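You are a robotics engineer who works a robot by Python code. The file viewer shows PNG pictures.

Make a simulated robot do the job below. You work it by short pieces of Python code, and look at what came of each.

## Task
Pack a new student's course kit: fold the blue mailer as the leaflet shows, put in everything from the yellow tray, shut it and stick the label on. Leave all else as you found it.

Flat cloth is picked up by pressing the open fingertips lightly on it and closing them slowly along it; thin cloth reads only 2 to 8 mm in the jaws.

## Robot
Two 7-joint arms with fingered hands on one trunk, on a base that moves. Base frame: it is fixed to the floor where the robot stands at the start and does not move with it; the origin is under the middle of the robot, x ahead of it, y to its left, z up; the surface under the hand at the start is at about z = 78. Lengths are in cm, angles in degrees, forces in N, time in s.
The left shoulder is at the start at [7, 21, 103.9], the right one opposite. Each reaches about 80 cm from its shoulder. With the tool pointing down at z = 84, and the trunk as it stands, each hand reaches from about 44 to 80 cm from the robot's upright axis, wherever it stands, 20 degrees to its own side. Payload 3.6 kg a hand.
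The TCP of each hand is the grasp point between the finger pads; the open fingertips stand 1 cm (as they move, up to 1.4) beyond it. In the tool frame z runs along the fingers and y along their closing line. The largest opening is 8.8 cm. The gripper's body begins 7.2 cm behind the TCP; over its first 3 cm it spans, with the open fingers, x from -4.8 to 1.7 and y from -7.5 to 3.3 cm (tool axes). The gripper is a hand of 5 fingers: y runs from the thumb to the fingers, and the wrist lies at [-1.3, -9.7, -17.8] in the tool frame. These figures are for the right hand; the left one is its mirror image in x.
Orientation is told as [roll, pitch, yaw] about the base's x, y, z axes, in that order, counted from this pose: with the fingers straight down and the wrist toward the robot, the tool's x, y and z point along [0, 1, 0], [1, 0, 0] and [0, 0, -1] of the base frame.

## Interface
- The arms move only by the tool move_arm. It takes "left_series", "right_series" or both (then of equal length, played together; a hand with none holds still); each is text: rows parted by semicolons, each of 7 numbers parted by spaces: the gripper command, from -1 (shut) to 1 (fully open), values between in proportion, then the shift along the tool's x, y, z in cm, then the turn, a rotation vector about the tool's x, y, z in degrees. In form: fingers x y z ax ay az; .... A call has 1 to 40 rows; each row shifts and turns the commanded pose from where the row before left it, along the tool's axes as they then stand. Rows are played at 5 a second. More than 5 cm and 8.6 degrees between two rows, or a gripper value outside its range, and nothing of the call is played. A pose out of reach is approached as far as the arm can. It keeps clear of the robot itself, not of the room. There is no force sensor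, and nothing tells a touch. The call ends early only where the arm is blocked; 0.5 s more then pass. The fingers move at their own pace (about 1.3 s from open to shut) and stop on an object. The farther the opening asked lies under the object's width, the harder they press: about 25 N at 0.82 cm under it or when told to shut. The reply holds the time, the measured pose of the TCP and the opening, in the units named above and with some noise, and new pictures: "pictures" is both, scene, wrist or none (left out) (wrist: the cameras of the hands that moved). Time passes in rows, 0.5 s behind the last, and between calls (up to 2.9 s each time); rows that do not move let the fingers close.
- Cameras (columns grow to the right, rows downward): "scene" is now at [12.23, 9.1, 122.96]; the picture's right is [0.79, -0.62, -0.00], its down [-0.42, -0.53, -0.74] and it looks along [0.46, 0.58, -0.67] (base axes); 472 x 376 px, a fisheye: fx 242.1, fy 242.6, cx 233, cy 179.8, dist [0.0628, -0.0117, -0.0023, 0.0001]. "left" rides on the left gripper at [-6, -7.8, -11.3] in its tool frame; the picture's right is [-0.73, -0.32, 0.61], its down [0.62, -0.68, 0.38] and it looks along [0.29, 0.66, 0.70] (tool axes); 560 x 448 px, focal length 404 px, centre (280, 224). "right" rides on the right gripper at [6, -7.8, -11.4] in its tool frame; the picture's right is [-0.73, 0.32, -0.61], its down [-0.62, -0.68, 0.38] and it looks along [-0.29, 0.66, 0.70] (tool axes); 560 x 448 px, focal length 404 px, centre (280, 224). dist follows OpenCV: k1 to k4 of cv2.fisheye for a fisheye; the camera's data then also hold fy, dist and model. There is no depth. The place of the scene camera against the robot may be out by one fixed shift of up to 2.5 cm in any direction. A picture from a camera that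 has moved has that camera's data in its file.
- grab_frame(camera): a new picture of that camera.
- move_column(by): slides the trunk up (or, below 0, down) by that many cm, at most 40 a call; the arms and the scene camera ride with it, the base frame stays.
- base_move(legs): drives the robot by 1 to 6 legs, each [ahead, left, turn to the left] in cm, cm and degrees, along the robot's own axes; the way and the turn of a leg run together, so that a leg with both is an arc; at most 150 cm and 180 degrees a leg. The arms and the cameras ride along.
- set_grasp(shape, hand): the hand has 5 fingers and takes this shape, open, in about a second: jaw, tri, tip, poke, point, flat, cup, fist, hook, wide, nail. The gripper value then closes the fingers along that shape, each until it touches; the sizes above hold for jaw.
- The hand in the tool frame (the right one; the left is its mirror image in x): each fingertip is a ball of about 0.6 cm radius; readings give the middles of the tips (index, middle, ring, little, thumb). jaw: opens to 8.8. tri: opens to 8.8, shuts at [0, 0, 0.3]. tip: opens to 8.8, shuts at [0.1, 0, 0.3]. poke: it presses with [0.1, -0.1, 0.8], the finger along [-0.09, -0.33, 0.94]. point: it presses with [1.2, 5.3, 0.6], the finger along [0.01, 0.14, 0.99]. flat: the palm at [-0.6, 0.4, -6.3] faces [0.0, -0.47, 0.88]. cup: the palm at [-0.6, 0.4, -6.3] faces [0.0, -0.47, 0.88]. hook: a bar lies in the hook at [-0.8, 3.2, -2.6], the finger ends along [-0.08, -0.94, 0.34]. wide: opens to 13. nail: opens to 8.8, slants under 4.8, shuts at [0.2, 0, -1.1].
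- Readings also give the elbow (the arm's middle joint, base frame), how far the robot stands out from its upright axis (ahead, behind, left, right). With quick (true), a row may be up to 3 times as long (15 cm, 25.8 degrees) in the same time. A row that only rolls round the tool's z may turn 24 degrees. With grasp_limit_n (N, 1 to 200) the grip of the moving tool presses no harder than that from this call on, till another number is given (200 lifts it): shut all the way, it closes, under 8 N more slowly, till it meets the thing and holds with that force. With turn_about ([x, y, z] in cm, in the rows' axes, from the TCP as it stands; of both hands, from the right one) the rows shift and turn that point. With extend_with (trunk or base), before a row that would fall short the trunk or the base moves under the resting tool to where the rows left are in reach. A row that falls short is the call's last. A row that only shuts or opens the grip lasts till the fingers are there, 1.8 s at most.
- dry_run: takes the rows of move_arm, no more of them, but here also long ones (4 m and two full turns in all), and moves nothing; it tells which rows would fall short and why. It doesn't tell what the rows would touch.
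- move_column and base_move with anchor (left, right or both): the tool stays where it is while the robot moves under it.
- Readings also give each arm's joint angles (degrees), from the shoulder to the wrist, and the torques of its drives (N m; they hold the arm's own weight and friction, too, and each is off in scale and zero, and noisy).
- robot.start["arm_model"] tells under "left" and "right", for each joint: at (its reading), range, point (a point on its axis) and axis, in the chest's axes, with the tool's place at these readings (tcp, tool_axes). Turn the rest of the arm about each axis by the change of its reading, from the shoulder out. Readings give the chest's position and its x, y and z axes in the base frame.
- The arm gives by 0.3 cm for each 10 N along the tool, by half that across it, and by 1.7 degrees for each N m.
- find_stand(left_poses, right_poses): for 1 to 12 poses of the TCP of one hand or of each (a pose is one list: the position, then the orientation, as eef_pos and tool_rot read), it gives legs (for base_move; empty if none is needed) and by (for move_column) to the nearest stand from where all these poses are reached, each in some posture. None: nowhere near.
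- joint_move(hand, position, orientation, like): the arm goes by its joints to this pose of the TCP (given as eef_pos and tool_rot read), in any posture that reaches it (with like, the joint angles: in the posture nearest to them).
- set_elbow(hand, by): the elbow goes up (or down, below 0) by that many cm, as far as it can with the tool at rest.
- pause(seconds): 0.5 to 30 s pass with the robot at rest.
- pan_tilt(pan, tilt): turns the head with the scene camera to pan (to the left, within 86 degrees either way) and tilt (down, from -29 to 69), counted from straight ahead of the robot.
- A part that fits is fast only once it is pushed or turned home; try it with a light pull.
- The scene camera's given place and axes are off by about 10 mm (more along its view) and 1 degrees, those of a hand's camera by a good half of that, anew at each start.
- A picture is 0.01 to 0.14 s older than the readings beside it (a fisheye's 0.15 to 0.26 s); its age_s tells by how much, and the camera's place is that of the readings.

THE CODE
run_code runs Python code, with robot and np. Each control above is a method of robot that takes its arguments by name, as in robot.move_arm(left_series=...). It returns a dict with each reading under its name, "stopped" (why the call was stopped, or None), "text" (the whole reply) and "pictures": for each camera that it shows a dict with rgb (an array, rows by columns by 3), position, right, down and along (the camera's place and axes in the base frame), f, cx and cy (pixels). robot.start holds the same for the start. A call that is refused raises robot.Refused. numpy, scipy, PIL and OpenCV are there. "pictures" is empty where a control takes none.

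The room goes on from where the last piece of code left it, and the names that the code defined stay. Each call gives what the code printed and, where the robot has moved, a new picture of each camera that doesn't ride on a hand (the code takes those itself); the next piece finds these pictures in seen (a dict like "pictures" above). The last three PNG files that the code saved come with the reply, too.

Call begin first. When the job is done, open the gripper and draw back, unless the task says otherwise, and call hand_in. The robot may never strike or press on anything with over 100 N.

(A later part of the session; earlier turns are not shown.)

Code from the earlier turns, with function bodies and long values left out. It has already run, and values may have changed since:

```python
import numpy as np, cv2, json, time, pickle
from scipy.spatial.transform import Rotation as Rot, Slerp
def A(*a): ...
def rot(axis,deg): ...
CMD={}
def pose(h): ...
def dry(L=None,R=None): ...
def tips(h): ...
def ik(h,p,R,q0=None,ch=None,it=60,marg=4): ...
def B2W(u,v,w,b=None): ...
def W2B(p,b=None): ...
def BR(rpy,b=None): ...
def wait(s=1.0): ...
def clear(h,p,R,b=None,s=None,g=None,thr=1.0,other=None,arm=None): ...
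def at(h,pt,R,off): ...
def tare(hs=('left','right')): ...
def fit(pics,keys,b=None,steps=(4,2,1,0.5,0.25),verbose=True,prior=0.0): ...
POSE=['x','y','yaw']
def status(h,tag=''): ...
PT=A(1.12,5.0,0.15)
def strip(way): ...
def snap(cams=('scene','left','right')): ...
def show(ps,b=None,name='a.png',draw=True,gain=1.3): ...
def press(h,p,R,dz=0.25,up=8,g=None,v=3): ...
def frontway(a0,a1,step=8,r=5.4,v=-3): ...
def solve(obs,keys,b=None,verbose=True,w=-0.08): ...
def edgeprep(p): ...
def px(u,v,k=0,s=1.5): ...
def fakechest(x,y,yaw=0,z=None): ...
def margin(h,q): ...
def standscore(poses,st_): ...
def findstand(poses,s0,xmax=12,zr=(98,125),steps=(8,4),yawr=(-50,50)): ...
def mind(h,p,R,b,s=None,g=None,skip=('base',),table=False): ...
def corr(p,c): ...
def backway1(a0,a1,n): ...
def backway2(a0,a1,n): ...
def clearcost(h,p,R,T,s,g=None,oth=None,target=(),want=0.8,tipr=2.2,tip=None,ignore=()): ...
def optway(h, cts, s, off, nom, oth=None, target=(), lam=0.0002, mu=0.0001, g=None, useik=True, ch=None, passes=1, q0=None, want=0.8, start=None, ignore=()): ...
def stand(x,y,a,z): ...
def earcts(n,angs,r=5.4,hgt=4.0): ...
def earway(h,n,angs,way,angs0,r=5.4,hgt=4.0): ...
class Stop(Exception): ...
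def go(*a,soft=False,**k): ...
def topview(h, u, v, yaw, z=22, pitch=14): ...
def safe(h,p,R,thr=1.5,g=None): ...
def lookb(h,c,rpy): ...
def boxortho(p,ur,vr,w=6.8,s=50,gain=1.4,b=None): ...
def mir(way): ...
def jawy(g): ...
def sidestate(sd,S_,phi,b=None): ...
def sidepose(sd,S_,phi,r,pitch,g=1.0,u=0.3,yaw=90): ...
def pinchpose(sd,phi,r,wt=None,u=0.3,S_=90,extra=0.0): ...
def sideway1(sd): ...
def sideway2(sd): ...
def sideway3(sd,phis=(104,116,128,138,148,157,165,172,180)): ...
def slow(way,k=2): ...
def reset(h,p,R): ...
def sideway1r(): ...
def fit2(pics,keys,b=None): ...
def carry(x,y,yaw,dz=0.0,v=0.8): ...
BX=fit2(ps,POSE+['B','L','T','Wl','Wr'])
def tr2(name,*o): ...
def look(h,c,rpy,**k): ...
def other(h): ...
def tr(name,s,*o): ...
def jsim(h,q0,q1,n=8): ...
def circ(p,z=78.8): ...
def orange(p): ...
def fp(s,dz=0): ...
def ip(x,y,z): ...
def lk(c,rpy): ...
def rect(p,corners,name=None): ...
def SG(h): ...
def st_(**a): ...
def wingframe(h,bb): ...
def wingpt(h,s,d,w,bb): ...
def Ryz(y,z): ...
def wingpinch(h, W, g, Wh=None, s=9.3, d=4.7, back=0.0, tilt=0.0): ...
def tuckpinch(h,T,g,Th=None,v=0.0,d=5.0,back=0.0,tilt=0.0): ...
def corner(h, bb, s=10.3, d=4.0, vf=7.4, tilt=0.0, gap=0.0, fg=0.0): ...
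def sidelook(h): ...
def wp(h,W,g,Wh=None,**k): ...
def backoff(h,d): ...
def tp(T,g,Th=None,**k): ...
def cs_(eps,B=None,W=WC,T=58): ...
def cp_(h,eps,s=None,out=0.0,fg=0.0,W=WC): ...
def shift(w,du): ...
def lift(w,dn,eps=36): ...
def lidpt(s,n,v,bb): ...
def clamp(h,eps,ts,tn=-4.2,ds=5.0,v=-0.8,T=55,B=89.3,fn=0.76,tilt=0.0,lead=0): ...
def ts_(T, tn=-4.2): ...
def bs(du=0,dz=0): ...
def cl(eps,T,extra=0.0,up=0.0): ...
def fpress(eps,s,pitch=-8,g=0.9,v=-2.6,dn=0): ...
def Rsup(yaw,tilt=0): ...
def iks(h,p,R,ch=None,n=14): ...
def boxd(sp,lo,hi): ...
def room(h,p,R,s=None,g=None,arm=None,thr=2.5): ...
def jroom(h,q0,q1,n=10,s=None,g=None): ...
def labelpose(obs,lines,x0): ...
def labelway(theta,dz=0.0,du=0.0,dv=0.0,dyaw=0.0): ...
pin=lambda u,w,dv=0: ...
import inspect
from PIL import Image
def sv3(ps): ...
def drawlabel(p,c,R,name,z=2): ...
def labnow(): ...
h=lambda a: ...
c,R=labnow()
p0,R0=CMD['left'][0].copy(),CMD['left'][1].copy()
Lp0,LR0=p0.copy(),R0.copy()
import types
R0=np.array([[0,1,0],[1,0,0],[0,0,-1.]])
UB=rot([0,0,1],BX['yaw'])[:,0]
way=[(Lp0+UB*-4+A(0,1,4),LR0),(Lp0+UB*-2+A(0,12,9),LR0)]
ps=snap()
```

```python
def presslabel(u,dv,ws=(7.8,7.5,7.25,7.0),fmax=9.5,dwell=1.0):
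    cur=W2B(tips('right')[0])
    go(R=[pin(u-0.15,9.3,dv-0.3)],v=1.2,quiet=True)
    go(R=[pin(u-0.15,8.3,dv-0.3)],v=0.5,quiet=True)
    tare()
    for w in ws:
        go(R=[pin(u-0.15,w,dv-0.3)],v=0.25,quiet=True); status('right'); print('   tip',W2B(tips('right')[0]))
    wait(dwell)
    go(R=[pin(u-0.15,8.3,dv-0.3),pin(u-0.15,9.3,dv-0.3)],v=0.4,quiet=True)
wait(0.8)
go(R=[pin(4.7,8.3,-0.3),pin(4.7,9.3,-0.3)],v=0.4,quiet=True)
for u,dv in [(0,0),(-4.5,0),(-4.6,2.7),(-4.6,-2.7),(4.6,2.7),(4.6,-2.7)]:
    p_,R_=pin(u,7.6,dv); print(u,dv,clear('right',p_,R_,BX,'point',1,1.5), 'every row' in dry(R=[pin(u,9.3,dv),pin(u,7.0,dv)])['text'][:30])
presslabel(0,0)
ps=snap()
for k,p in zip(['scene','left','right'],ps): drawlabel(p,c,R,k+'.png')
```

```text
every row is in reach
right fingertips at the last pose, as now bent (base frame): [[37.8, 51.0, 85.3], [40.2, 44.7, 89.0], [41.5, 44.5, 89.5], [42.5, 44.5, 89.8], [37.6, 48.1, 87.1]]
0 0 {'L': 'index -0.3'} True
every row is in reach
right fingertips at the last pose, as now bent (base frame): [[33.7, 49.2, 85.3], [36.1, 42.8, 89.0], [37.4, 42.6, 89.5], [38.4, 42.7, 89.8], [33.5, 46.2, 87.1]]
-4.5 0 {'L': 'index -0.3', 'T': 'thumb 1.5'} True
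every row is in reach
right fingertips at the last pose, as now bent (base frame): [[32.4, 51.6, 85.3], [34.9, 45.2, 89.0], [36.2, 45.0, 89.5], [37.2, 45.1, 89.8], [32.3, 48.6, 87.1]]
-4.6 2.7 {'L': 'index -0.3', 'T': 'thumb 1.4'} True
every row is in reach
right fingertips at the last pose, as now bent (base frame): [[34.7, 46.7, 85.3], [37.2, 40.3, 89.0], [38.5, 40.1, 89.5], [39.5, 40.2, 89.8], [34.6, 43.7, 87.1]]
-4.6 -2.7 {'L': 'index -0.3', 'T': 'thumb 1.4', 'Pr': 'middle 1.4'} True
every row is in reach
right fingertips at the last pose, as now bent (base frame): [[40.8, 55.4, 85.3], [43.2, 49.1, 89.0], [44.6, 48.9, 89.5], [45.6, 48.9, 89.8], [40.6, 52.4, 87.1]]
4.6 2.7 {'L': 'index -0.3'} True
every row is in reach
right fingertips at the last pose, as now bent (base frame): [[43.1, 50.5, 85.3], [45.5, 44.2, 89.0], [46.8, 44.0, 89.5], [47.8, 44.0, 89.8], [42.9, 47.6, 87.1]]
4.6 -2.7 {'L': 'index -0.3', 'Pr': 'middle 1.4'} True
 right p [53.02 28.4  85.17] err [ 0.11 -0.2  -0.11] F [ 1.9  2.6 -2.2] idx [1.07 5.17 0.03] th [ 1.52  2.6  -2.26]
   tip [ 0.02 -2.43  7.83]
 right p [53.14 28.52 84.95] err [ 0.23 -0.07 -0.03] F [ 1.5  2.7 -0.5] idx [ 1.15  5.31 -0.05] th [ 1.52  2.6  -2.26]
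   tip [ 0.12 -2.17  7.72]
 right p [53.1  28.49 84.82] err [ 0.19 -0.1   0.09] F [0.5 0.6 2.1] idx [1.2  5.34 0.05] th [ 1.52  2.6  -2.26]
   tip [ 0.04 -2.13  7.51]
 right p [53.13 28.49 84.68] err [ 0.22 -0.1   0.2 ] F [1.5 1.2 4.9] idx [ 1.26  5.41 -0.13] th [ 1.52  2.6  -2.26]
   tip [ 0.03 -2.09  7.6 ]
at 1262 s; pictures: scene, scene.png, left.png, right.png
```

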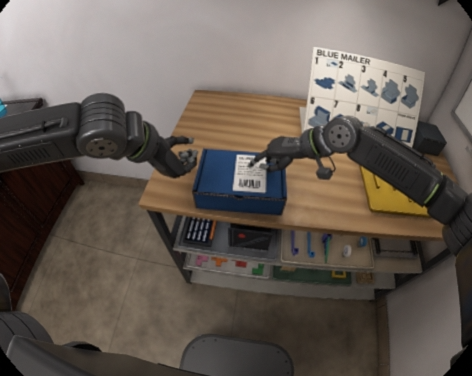

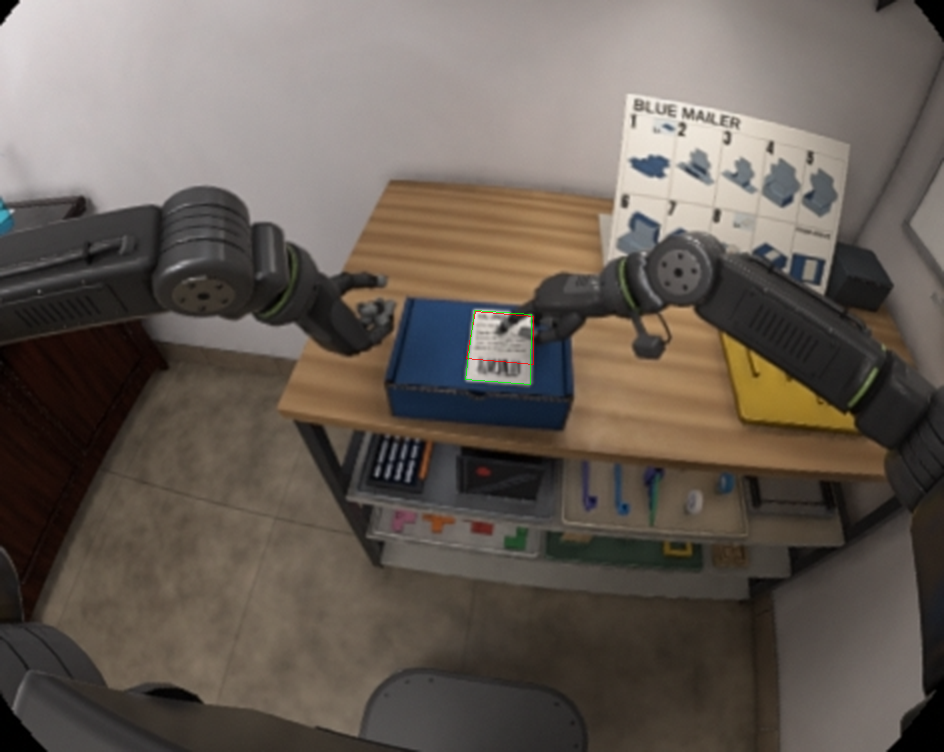

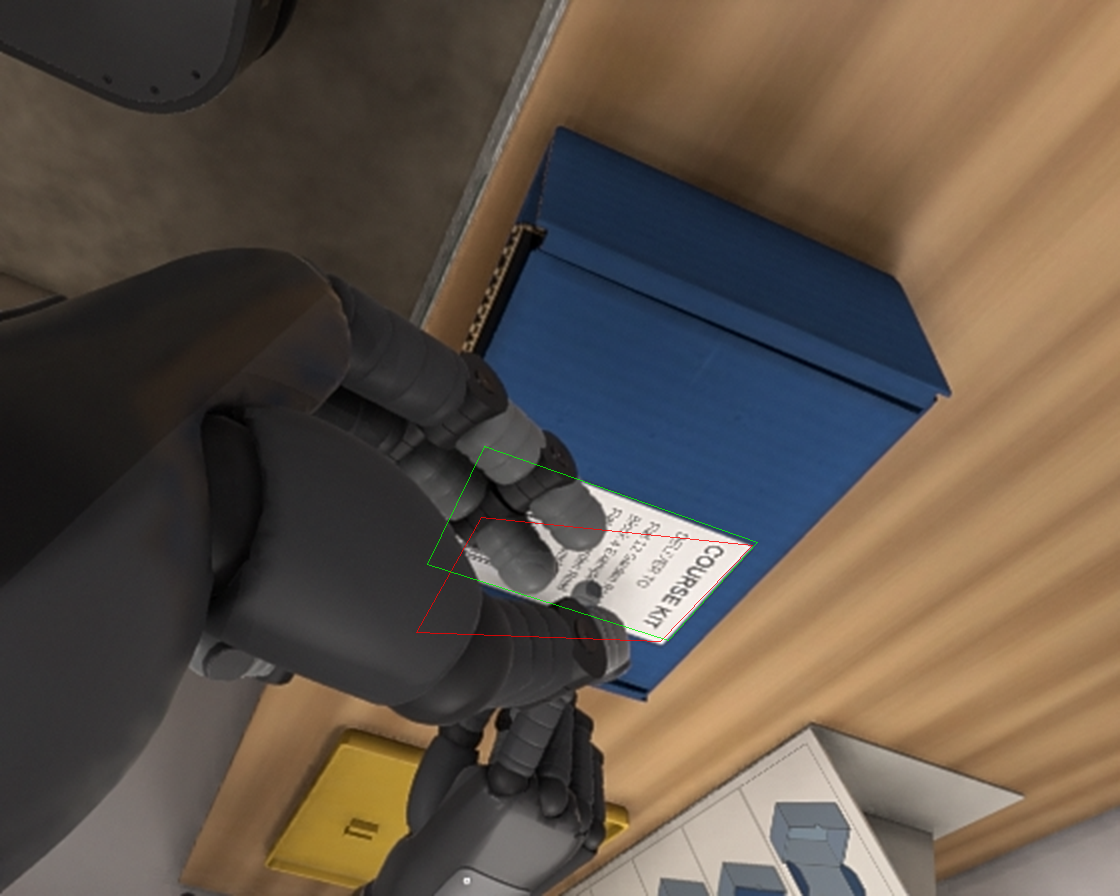

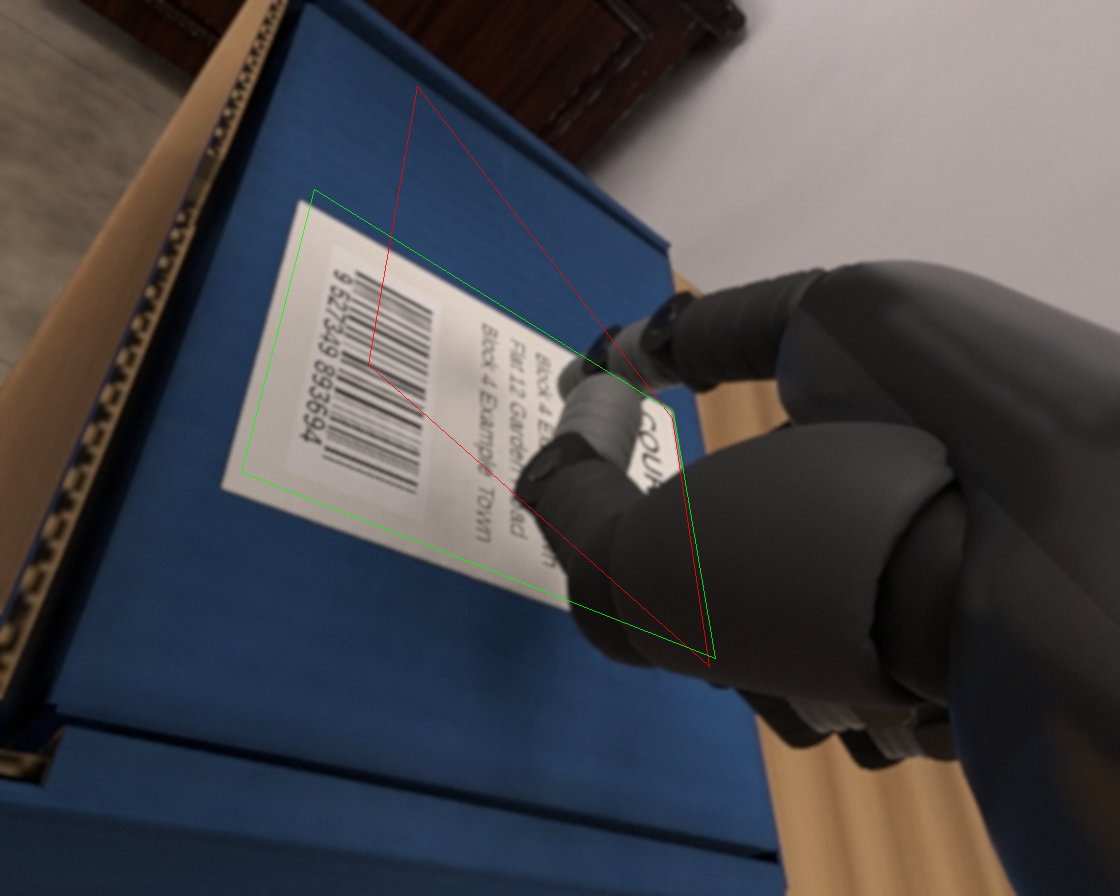

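```python
presslabel(4.4,2.5,ws=(7.5,7.0))
presslabel(4.4,-2.5,ws=(7.5,7.0))
presslabel(-4.4,-2.5,ws=(7.4,6.8))
presslabel(-4.4,2.5,ws=(7.4,6.8))
presslabel(0,0,ws=(7.4,6.9,6.6),dwell=1.5)
ps=snap()
for k,p in zip(['scene','left','right'],ps): drawlabel(p,c,R,k+'.png')
```

```text
right p [57.21 31.34 85.  ] err [ 0.08 -0.04  0.02] F [0.5 0.7 1.8] idx [ 1.22  5.41 -0.07] th [ 1.52  2.6  -2.26]
   tip [4.33 0.48 7.81]
 right p [57.27 31.18 84.74] err [ 0.14 -0.2   0.26] F [2.9 2.5 5.5] idx [ 1.17  5.55 -0.08] th [ 1.52  2.6  -2.26]
   tip [4.48 0.42 7.65]
 right p [57.53 26.27 85.12] err [ 0.06 -0.12  0.14] F [ 1.1 -0.8  1.9] idx [ 1.2   5.32 -0.07] th [ 1.52  2.6  -2.26]
   tip [ 4.32 -4.69  7.91]
 right p [57.45 26.36 84.75] err [-0.01 -0.03  0.27] F [ 1.2 -1.   6.6] idx [ 1.24  5.38 -0.19] th [ 1.52  2.6  -2.26]
   tip [ 4.2  -4.56  7.74]
 right p [48.93 25.76 84.91] err [ 0.25 -0.05  0.03] F [-0.5 -0.3  0.5] idx [ 1.19  5.2  -0.03] th [ 1.52  2.6  -2.26]
   tip [-4.34 -4.73  7.63]
 right p [48.94 25.72 84.36] err [ 0.25 -0.08  0.08] F [1.3 0.9 4.8] idx [ 1.17  5.39 -0.09] th [ 1.52  2.6  -2.26]
   tip [-4.25 -4.62  7.24]
 right p [48.6  30.82 84.86] err [ 0.25  0.03 -0.02] F [-0.6 -1.9  1.2] idx [1.18 5.23 0.02] th [ 1.52  2.6  -2.26]
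   tip [-4.3   0.38  7.54]
 right p [48.7  30.85 84.65] err [0.35 0.06 0.37] F [-0.  -0.4  5.2] idx [ 1.29  5.39 -0.04] th [ 1.52  2.6  -2.26]
   tip [-4.26  0.57  7.47]
 right p [53.28 28.66 84.93] err [0.37 0.07 0.05] F [ 2.9  2.3 -1.1] idx [ 1.08  5.29 -0.01] th [ 1.52  2.6  -2.26]
   tip [ 0.34 -2.08  7.67]
 right p [53.18 28.6  84.77] err [0.27 0.01 0.39] F [ 0.9 -2.   6.5] idx [ 1.14  5.37 -0.13] th [ 1.52  2.6  -2.26]
   tip [ 0.2  -2.06  7.68]
 right p [53.16 28.65 84.61] err [0.25 0.06 0.53] F [ 0.8 -2.1  9.3] idx [ 1.14  5.37 -0.13] th [ 1.52  2.6  -2.26]
   tip [ 0.17 -2.02  7.55]
at 1302 s; pictures: scene, scene.png, left.png, right.png
```

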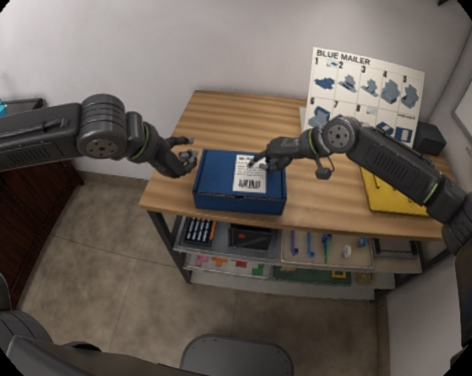

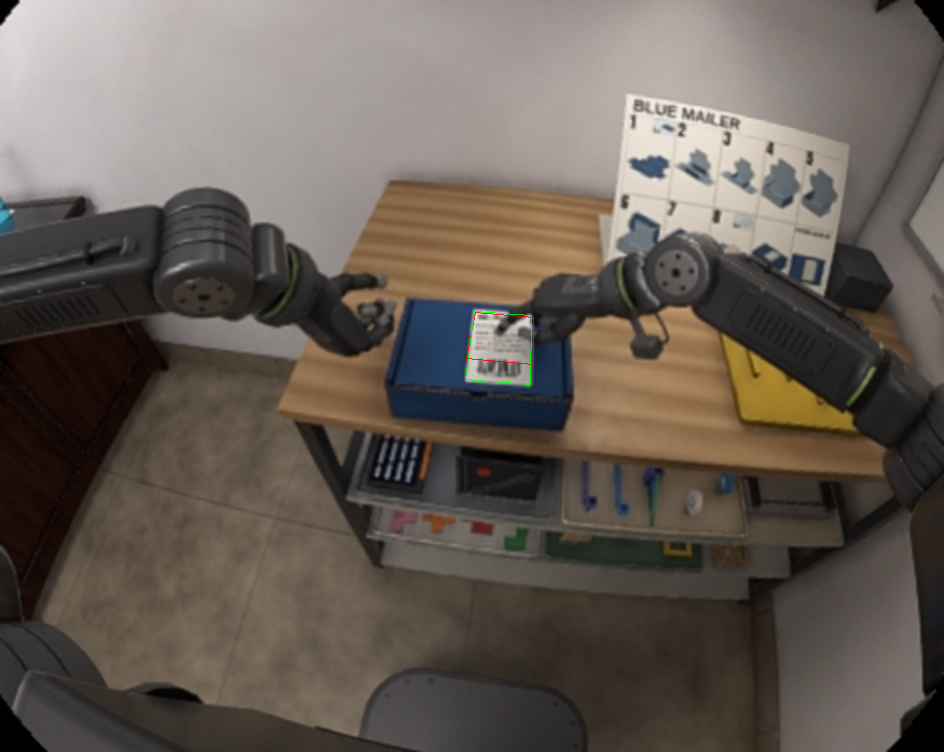

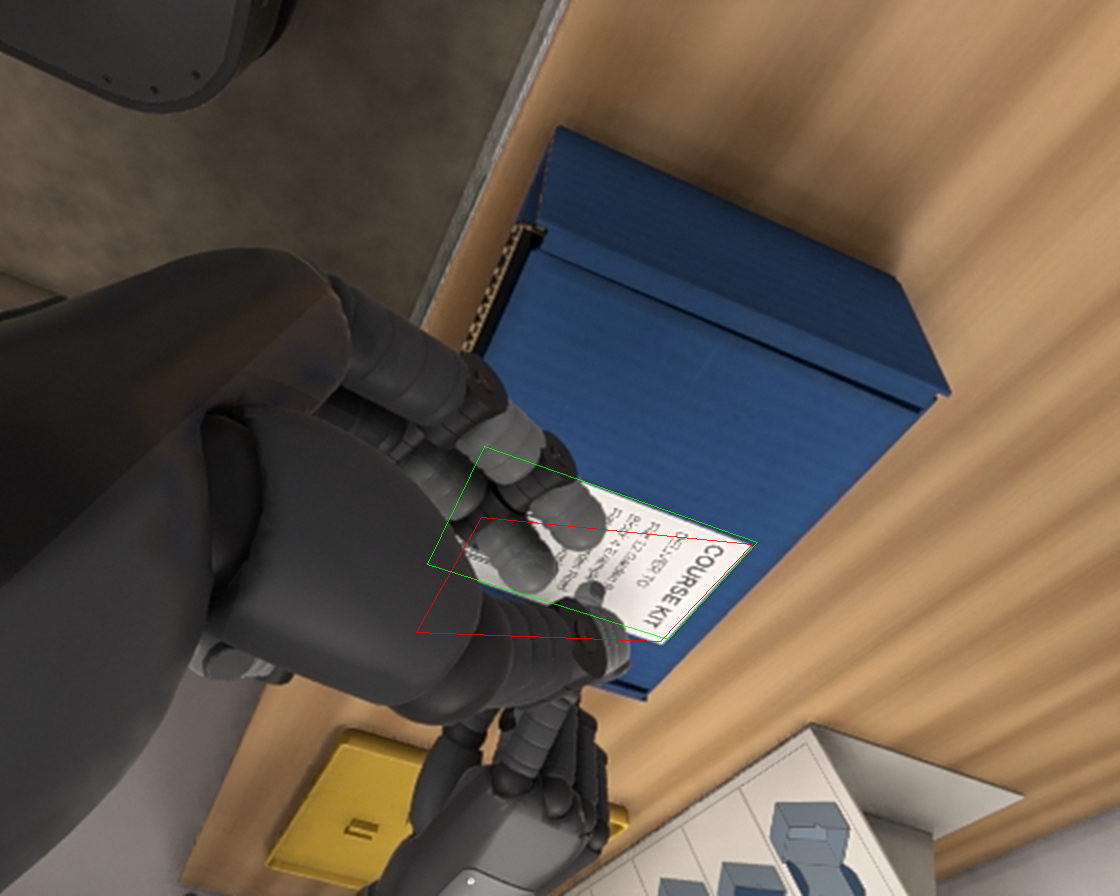

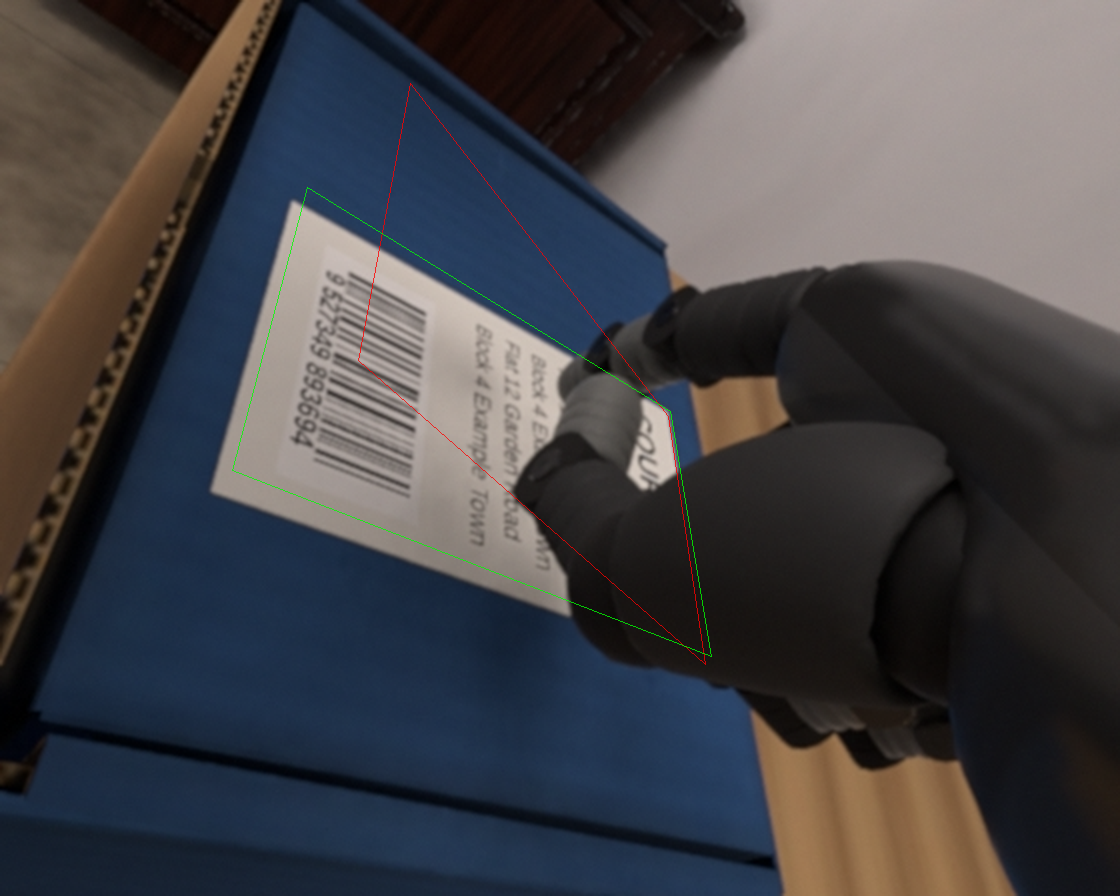

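```python
before=ps
tare()
go(R=[pin(-0.15,8.3,-0.3)],v=0.4,quiet=True); tare()
go(R=[pin(-0.15,7.3,-0.3)],v=0.25,quiet=True); status('right')
go(R=[pin(-0.15,7.3,0.6)],v=0.15,quiet=True); status('right'); print(W2B(tips('right')[0]))
mid=snap()
go(R=[pin(-0.15,8.3,0.6),pin(-0.15,9.3,-0.3)],v=0.4,quiet=True); wait(0.5)
ps=snap()
def pair(a,b,box,name,z=3):
    ims=[Image.fromarray(x['rgb']).crop(box) for x in (a,b)]
    ims=[i.resize((i.width*z,i.height*z),Image.LANCZOS) for i in ims]
    o=Image.new('RGB',(ims[0].width*2,ims[0].height)); o.paste(ims[0],(0,0)); o.paste(ims[1],(ims[0].width,0)); o.save(name)
pair(before[1],ps[1],(230,50,490,370),'l.png')
pair(before[2],ps[2],(0,0,400,448),'r.png',2)
d=np.abs(before[1]['rgb'].astype(int)-ps[1]['rgb'].astype(int)).sum(2)
Image.fromarray(np.clip(d*2,0,255).astype(np.uint8)).resize((1120,896)).save('d.png')
```

```text
right p [53.21 28.76 84.83] err [0.3  0.17 0.05] F [-1.4 -2.3  3. ] idx [1.24 5.34 0.01] th [ 1.52  2.6  -2.26]
 right p [53.04 29.55 84.94] err [0.2  0.06 0.16] F [-0.8 -3.2  3.5] idx [1.18 5.13 0.  ] th [ 1.52  2.6  -2.26]
[ 0.01 -1.29  7.67]
at 1308 s; pictures: scene, l.png, r.png, d.png
```

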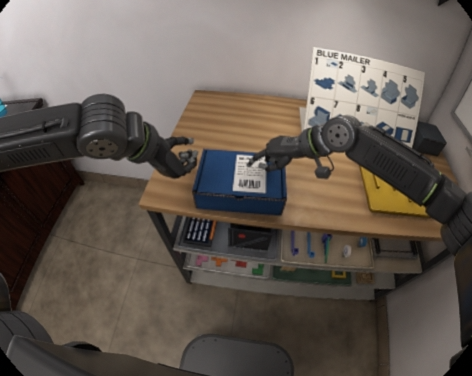

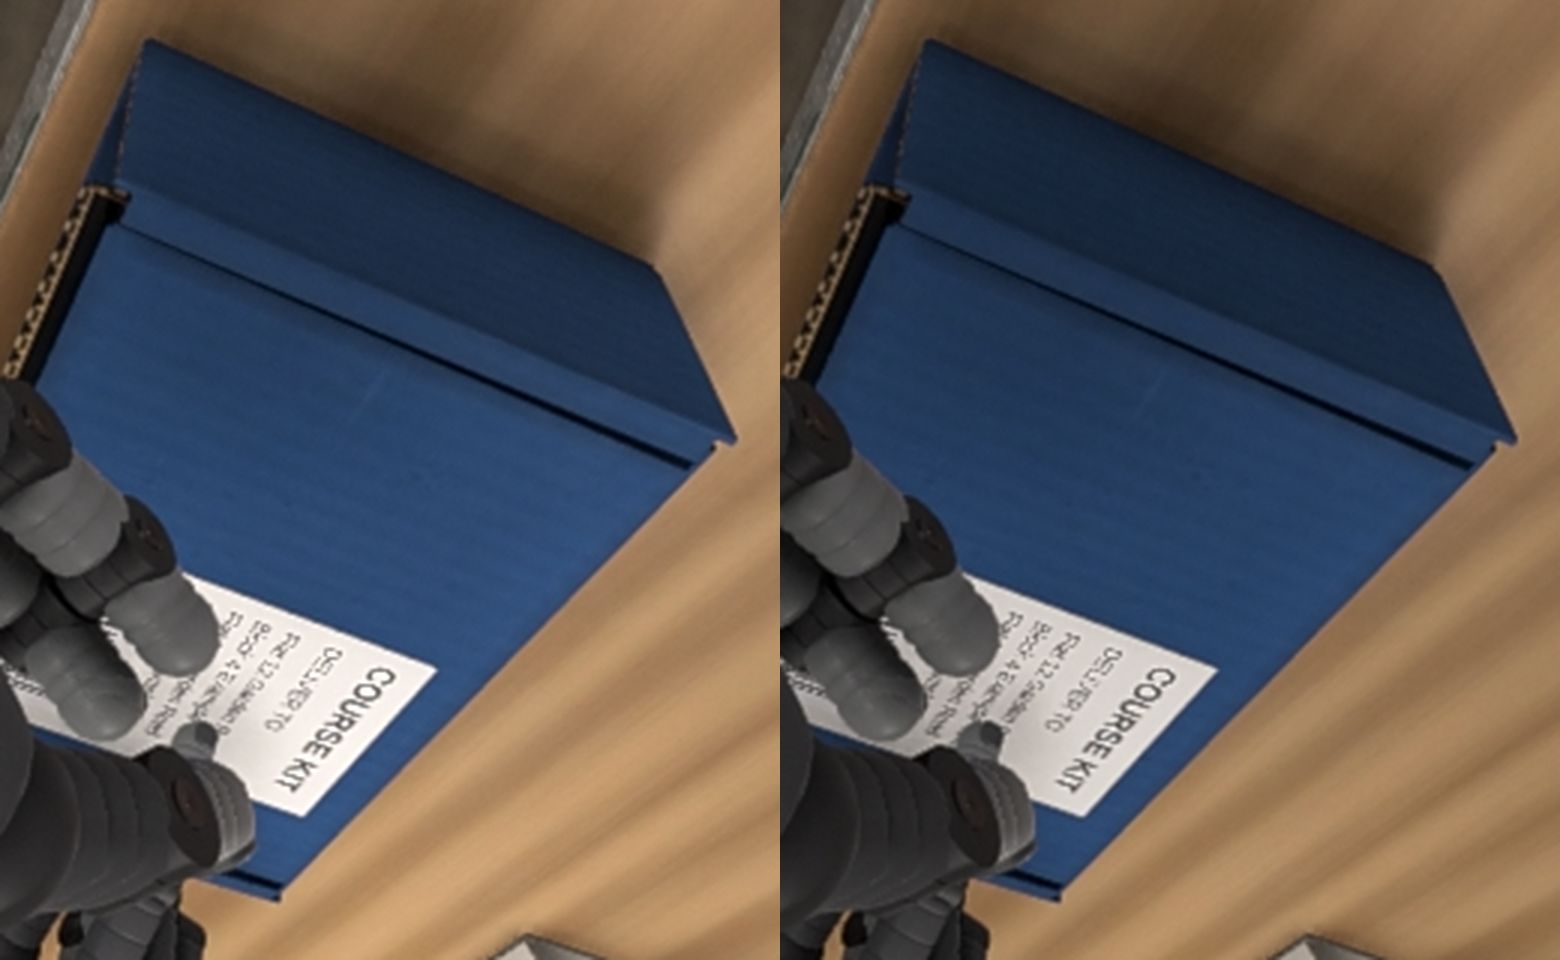

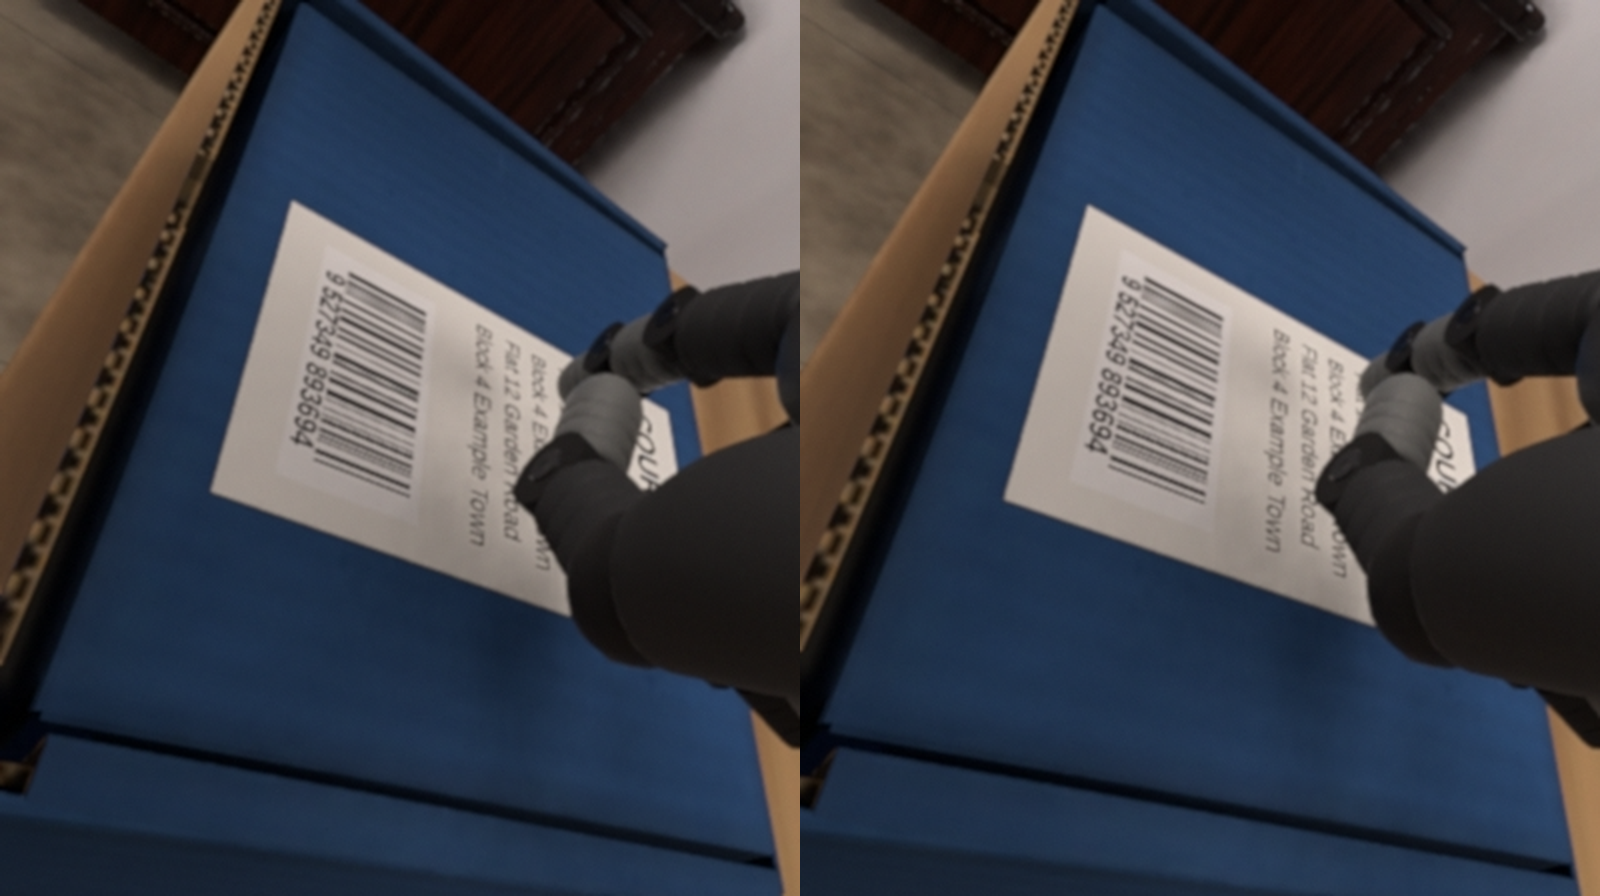

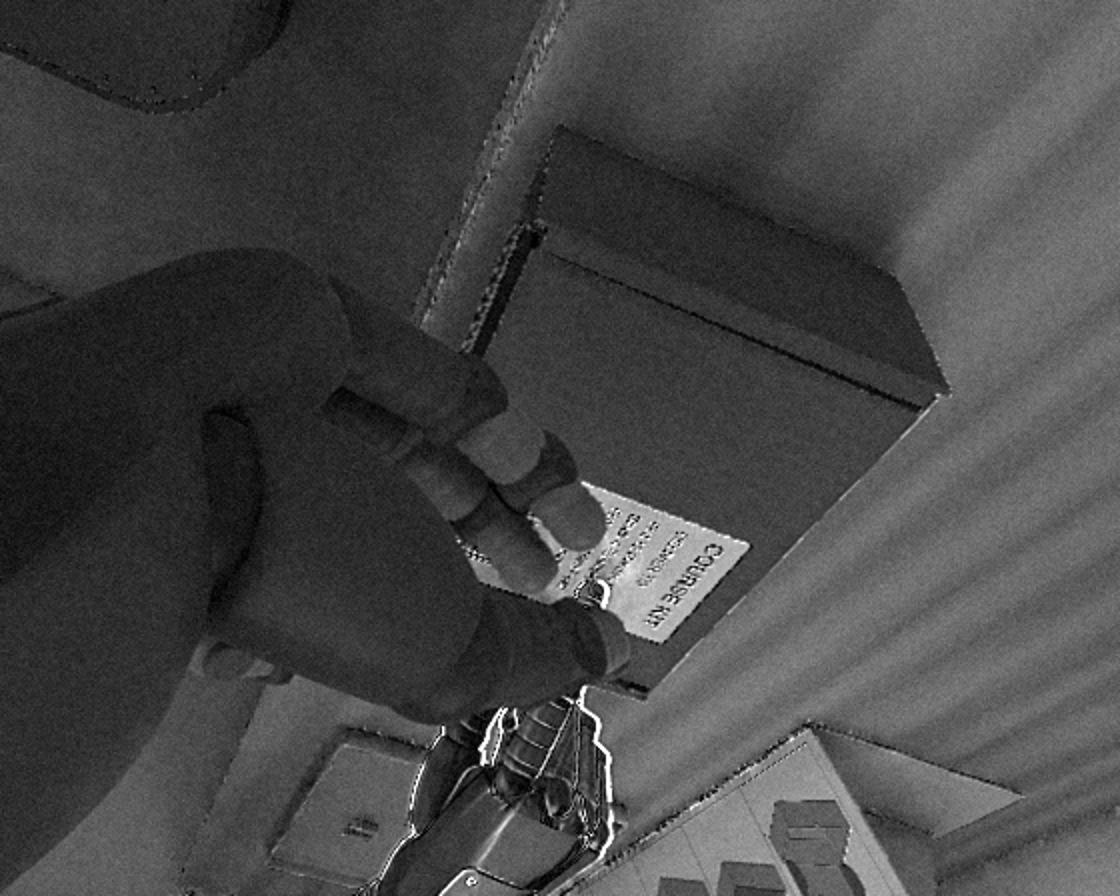

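```python
go(R=[pin(-0.15,14,-3)],v=1.2,quiet=True)
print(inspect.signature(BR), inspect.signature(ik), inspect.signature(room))
res_=[]
for pitch in [-20,-10,0,10]:
  for yaw in [30,45,60,70]:
    Rq=BR((0,pitch,yaw))
    pq=at('right',B2W(-8.4,0,5.2),Rq,PT)
    cl=clear('right',pq,Rq,BX,'point',1,1.5)
    print(pitch,yaw,cl,room('right',pq,Rq,'point',1,None))
```

```text
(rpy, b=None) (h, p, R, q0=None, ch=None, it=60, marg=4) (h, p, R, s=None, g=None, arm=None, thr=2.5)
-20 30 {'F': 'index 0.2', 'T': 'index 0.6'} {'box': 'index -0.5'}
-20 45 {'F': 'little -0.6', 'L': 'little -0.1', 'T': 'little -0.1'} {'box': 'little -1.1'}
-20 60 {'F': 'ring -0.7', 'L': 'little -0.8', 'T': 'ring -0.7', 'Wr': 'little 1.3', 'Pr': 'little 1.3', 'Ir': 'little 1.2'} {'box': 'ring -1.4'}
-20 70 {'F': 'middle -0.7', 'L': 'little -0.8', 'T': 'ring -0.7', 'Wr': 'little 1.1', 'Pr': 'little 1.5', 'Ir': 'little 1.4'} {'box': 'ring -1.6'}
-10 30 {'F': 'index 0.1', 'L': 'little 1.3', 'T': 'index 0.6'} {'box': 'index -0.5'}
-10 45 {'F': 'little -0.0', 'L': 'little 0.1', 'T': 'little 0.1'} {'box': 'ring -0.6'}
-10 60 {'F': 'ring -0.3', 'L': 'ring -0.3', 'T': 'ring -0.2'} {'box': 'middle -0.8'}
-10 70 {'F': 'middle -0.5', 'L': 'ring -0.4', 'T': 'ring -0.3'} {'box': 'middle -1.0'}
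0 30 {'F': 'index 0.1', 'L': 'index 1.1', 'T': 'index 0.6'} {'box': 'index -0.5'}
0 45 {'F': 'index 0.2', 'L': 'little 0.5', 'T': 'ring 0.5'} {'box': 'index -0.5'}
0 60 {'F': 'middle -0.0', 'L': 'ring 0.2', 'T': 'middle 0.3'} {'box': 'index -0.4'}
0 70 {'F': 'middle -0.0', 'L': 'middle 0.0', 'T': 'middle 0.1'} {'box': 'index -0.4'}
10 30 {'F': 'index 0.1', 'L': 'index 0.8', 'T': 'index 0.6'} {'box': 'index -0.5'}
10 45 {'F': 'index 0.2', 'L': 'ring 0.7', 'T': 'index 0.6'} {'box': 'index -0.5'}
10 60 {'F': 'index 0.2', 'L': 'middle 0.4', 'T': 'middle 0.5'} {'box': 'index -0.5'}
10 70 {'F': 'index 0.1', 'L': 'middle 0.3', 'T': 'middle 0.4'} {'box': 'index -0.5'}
at 1309 s; pictures: scene
```

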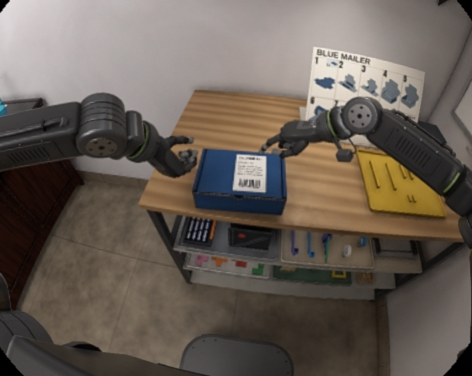

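```python
Rq=BR((0,-5,25))
fq=lambda u,w,v=0:(at('right',B2W(u,v,w),Rq,PT),Rq)
way=[fq(-3,16,-3),fq(-9.6,13),fq(-9.6,5.0),fq(-8.3,5.0),fq(-3.5,5.0)]
for w_ in way[:4]: print(clear('right',w_[0],w_[1],BX,'point',1,2.0,other('right')))
r=dry(R=way)
```

```text
{}
{}
{'F': 'index 1.3', 'T': 'index 1.8'}
{'F': 'index 0.1', 'L': 'index 1.2', 'T': 'index 0.5'}
every row is in reach
right fingertips at the last pose, as now bent (base frame): [[34.0, 51.6, 83.3], [31.4, 45.6, 87.6], [32.2, 44.6, 88.1], [32.9, 43.9, 88.4], [31.8, 49.7, 85.4]]
at 1309 s; pictures: scene
```

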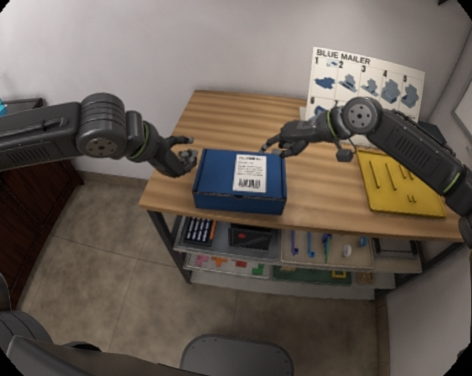

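```python
wl=[(CMD['left'][0]+A(3,5,0),LR0)]
if 'every row' in dry(L=wl)['text'][:20]: go(L=wl,v=1.5)
go(R=way[:2],v=1.5,w=5)
go(R=[way[2]],v=0.8)
ps=snap(); show(ps,BX,'a.png')
```

```text
every row is in reach
left fingertips at the last pose, as now bent (base frame): [[28.6, 65.5, 96.1], [28.7, 64.1, 96.4], [24.4, 63.6, 99.8], [23.9, 62.7, 100.3], [29.4, 65.5, 98.5]]
left p [50.07 50.68 97.46] rpy [  42.2   67.5 -160.9] w 0.96  err [ 0.07  0.2  -0.05] 0.1deg q [ 110   72 -113  123   85  -46 -143] elb [ 16.  78. 115.]
right p [40.   32.16 90.83] rpy [-0.1 -4.9 28.7] w 0.0  err [ 0.21  0.18 -0.08] 0.2deg q [  95   26 -102  128   44  -71   85] elb [ 34.  -3. 113.]
right p [39.96 32.27 82.83] rpy [-0.1 -4.9 28.8] w 0.0  err [ 0.17  0.3  -0.08] 0.2deg q [  86   24 -110  124   31  -68   88] elb [ 34.  -2. 109.]
at 1317 s; pictures: scene, a.png
```

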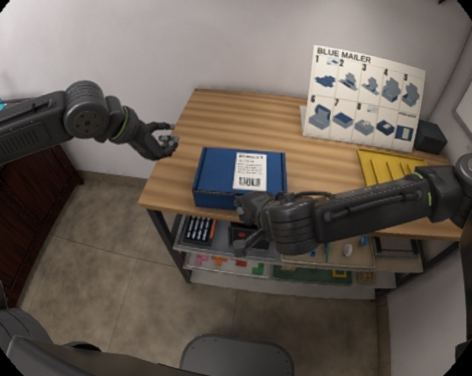

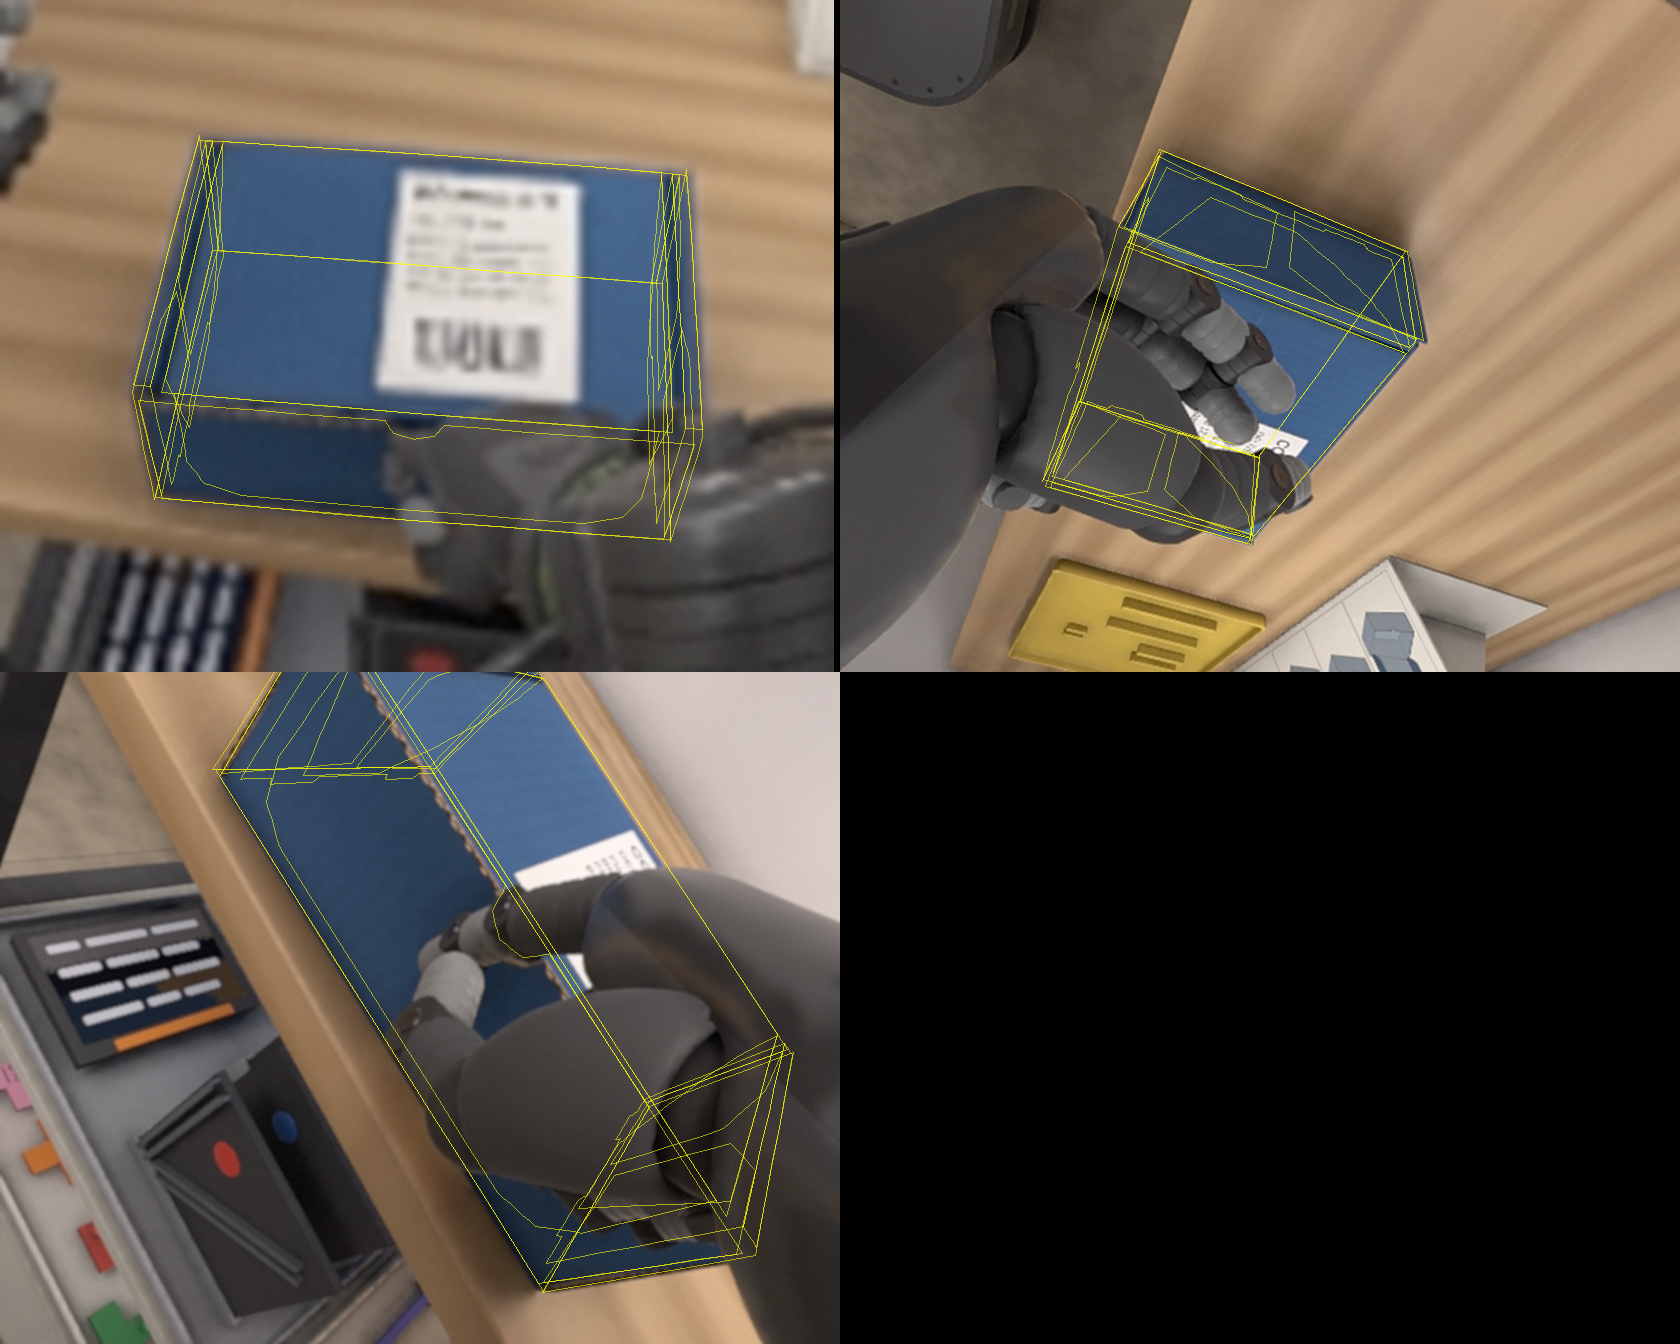

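```python
tare()
go(R=[fq(-7.8,5.0)],v=0.25,quiet=True); status('right')
go(R=[fq(-6.5,5.0)],v=0.25,quiet=True); status('right')
ps=snap(); show(ps,BX,'a.png',draw=False)
b2=dict(BX)
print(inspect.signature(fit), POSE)
```

```text
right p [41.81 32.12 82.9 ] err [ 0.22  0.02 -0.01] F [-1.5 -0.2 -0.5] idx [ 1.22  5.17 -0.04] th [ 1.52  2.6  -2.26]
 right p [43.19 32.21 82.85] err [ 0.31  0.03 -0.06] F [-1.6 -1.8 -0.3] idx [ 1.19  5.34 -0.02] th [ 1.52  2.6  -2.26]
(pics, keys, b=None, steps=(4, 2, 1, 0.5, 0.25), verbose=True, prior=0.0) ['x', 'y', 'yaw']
at 1321 s; pictures: scene, a.png
```

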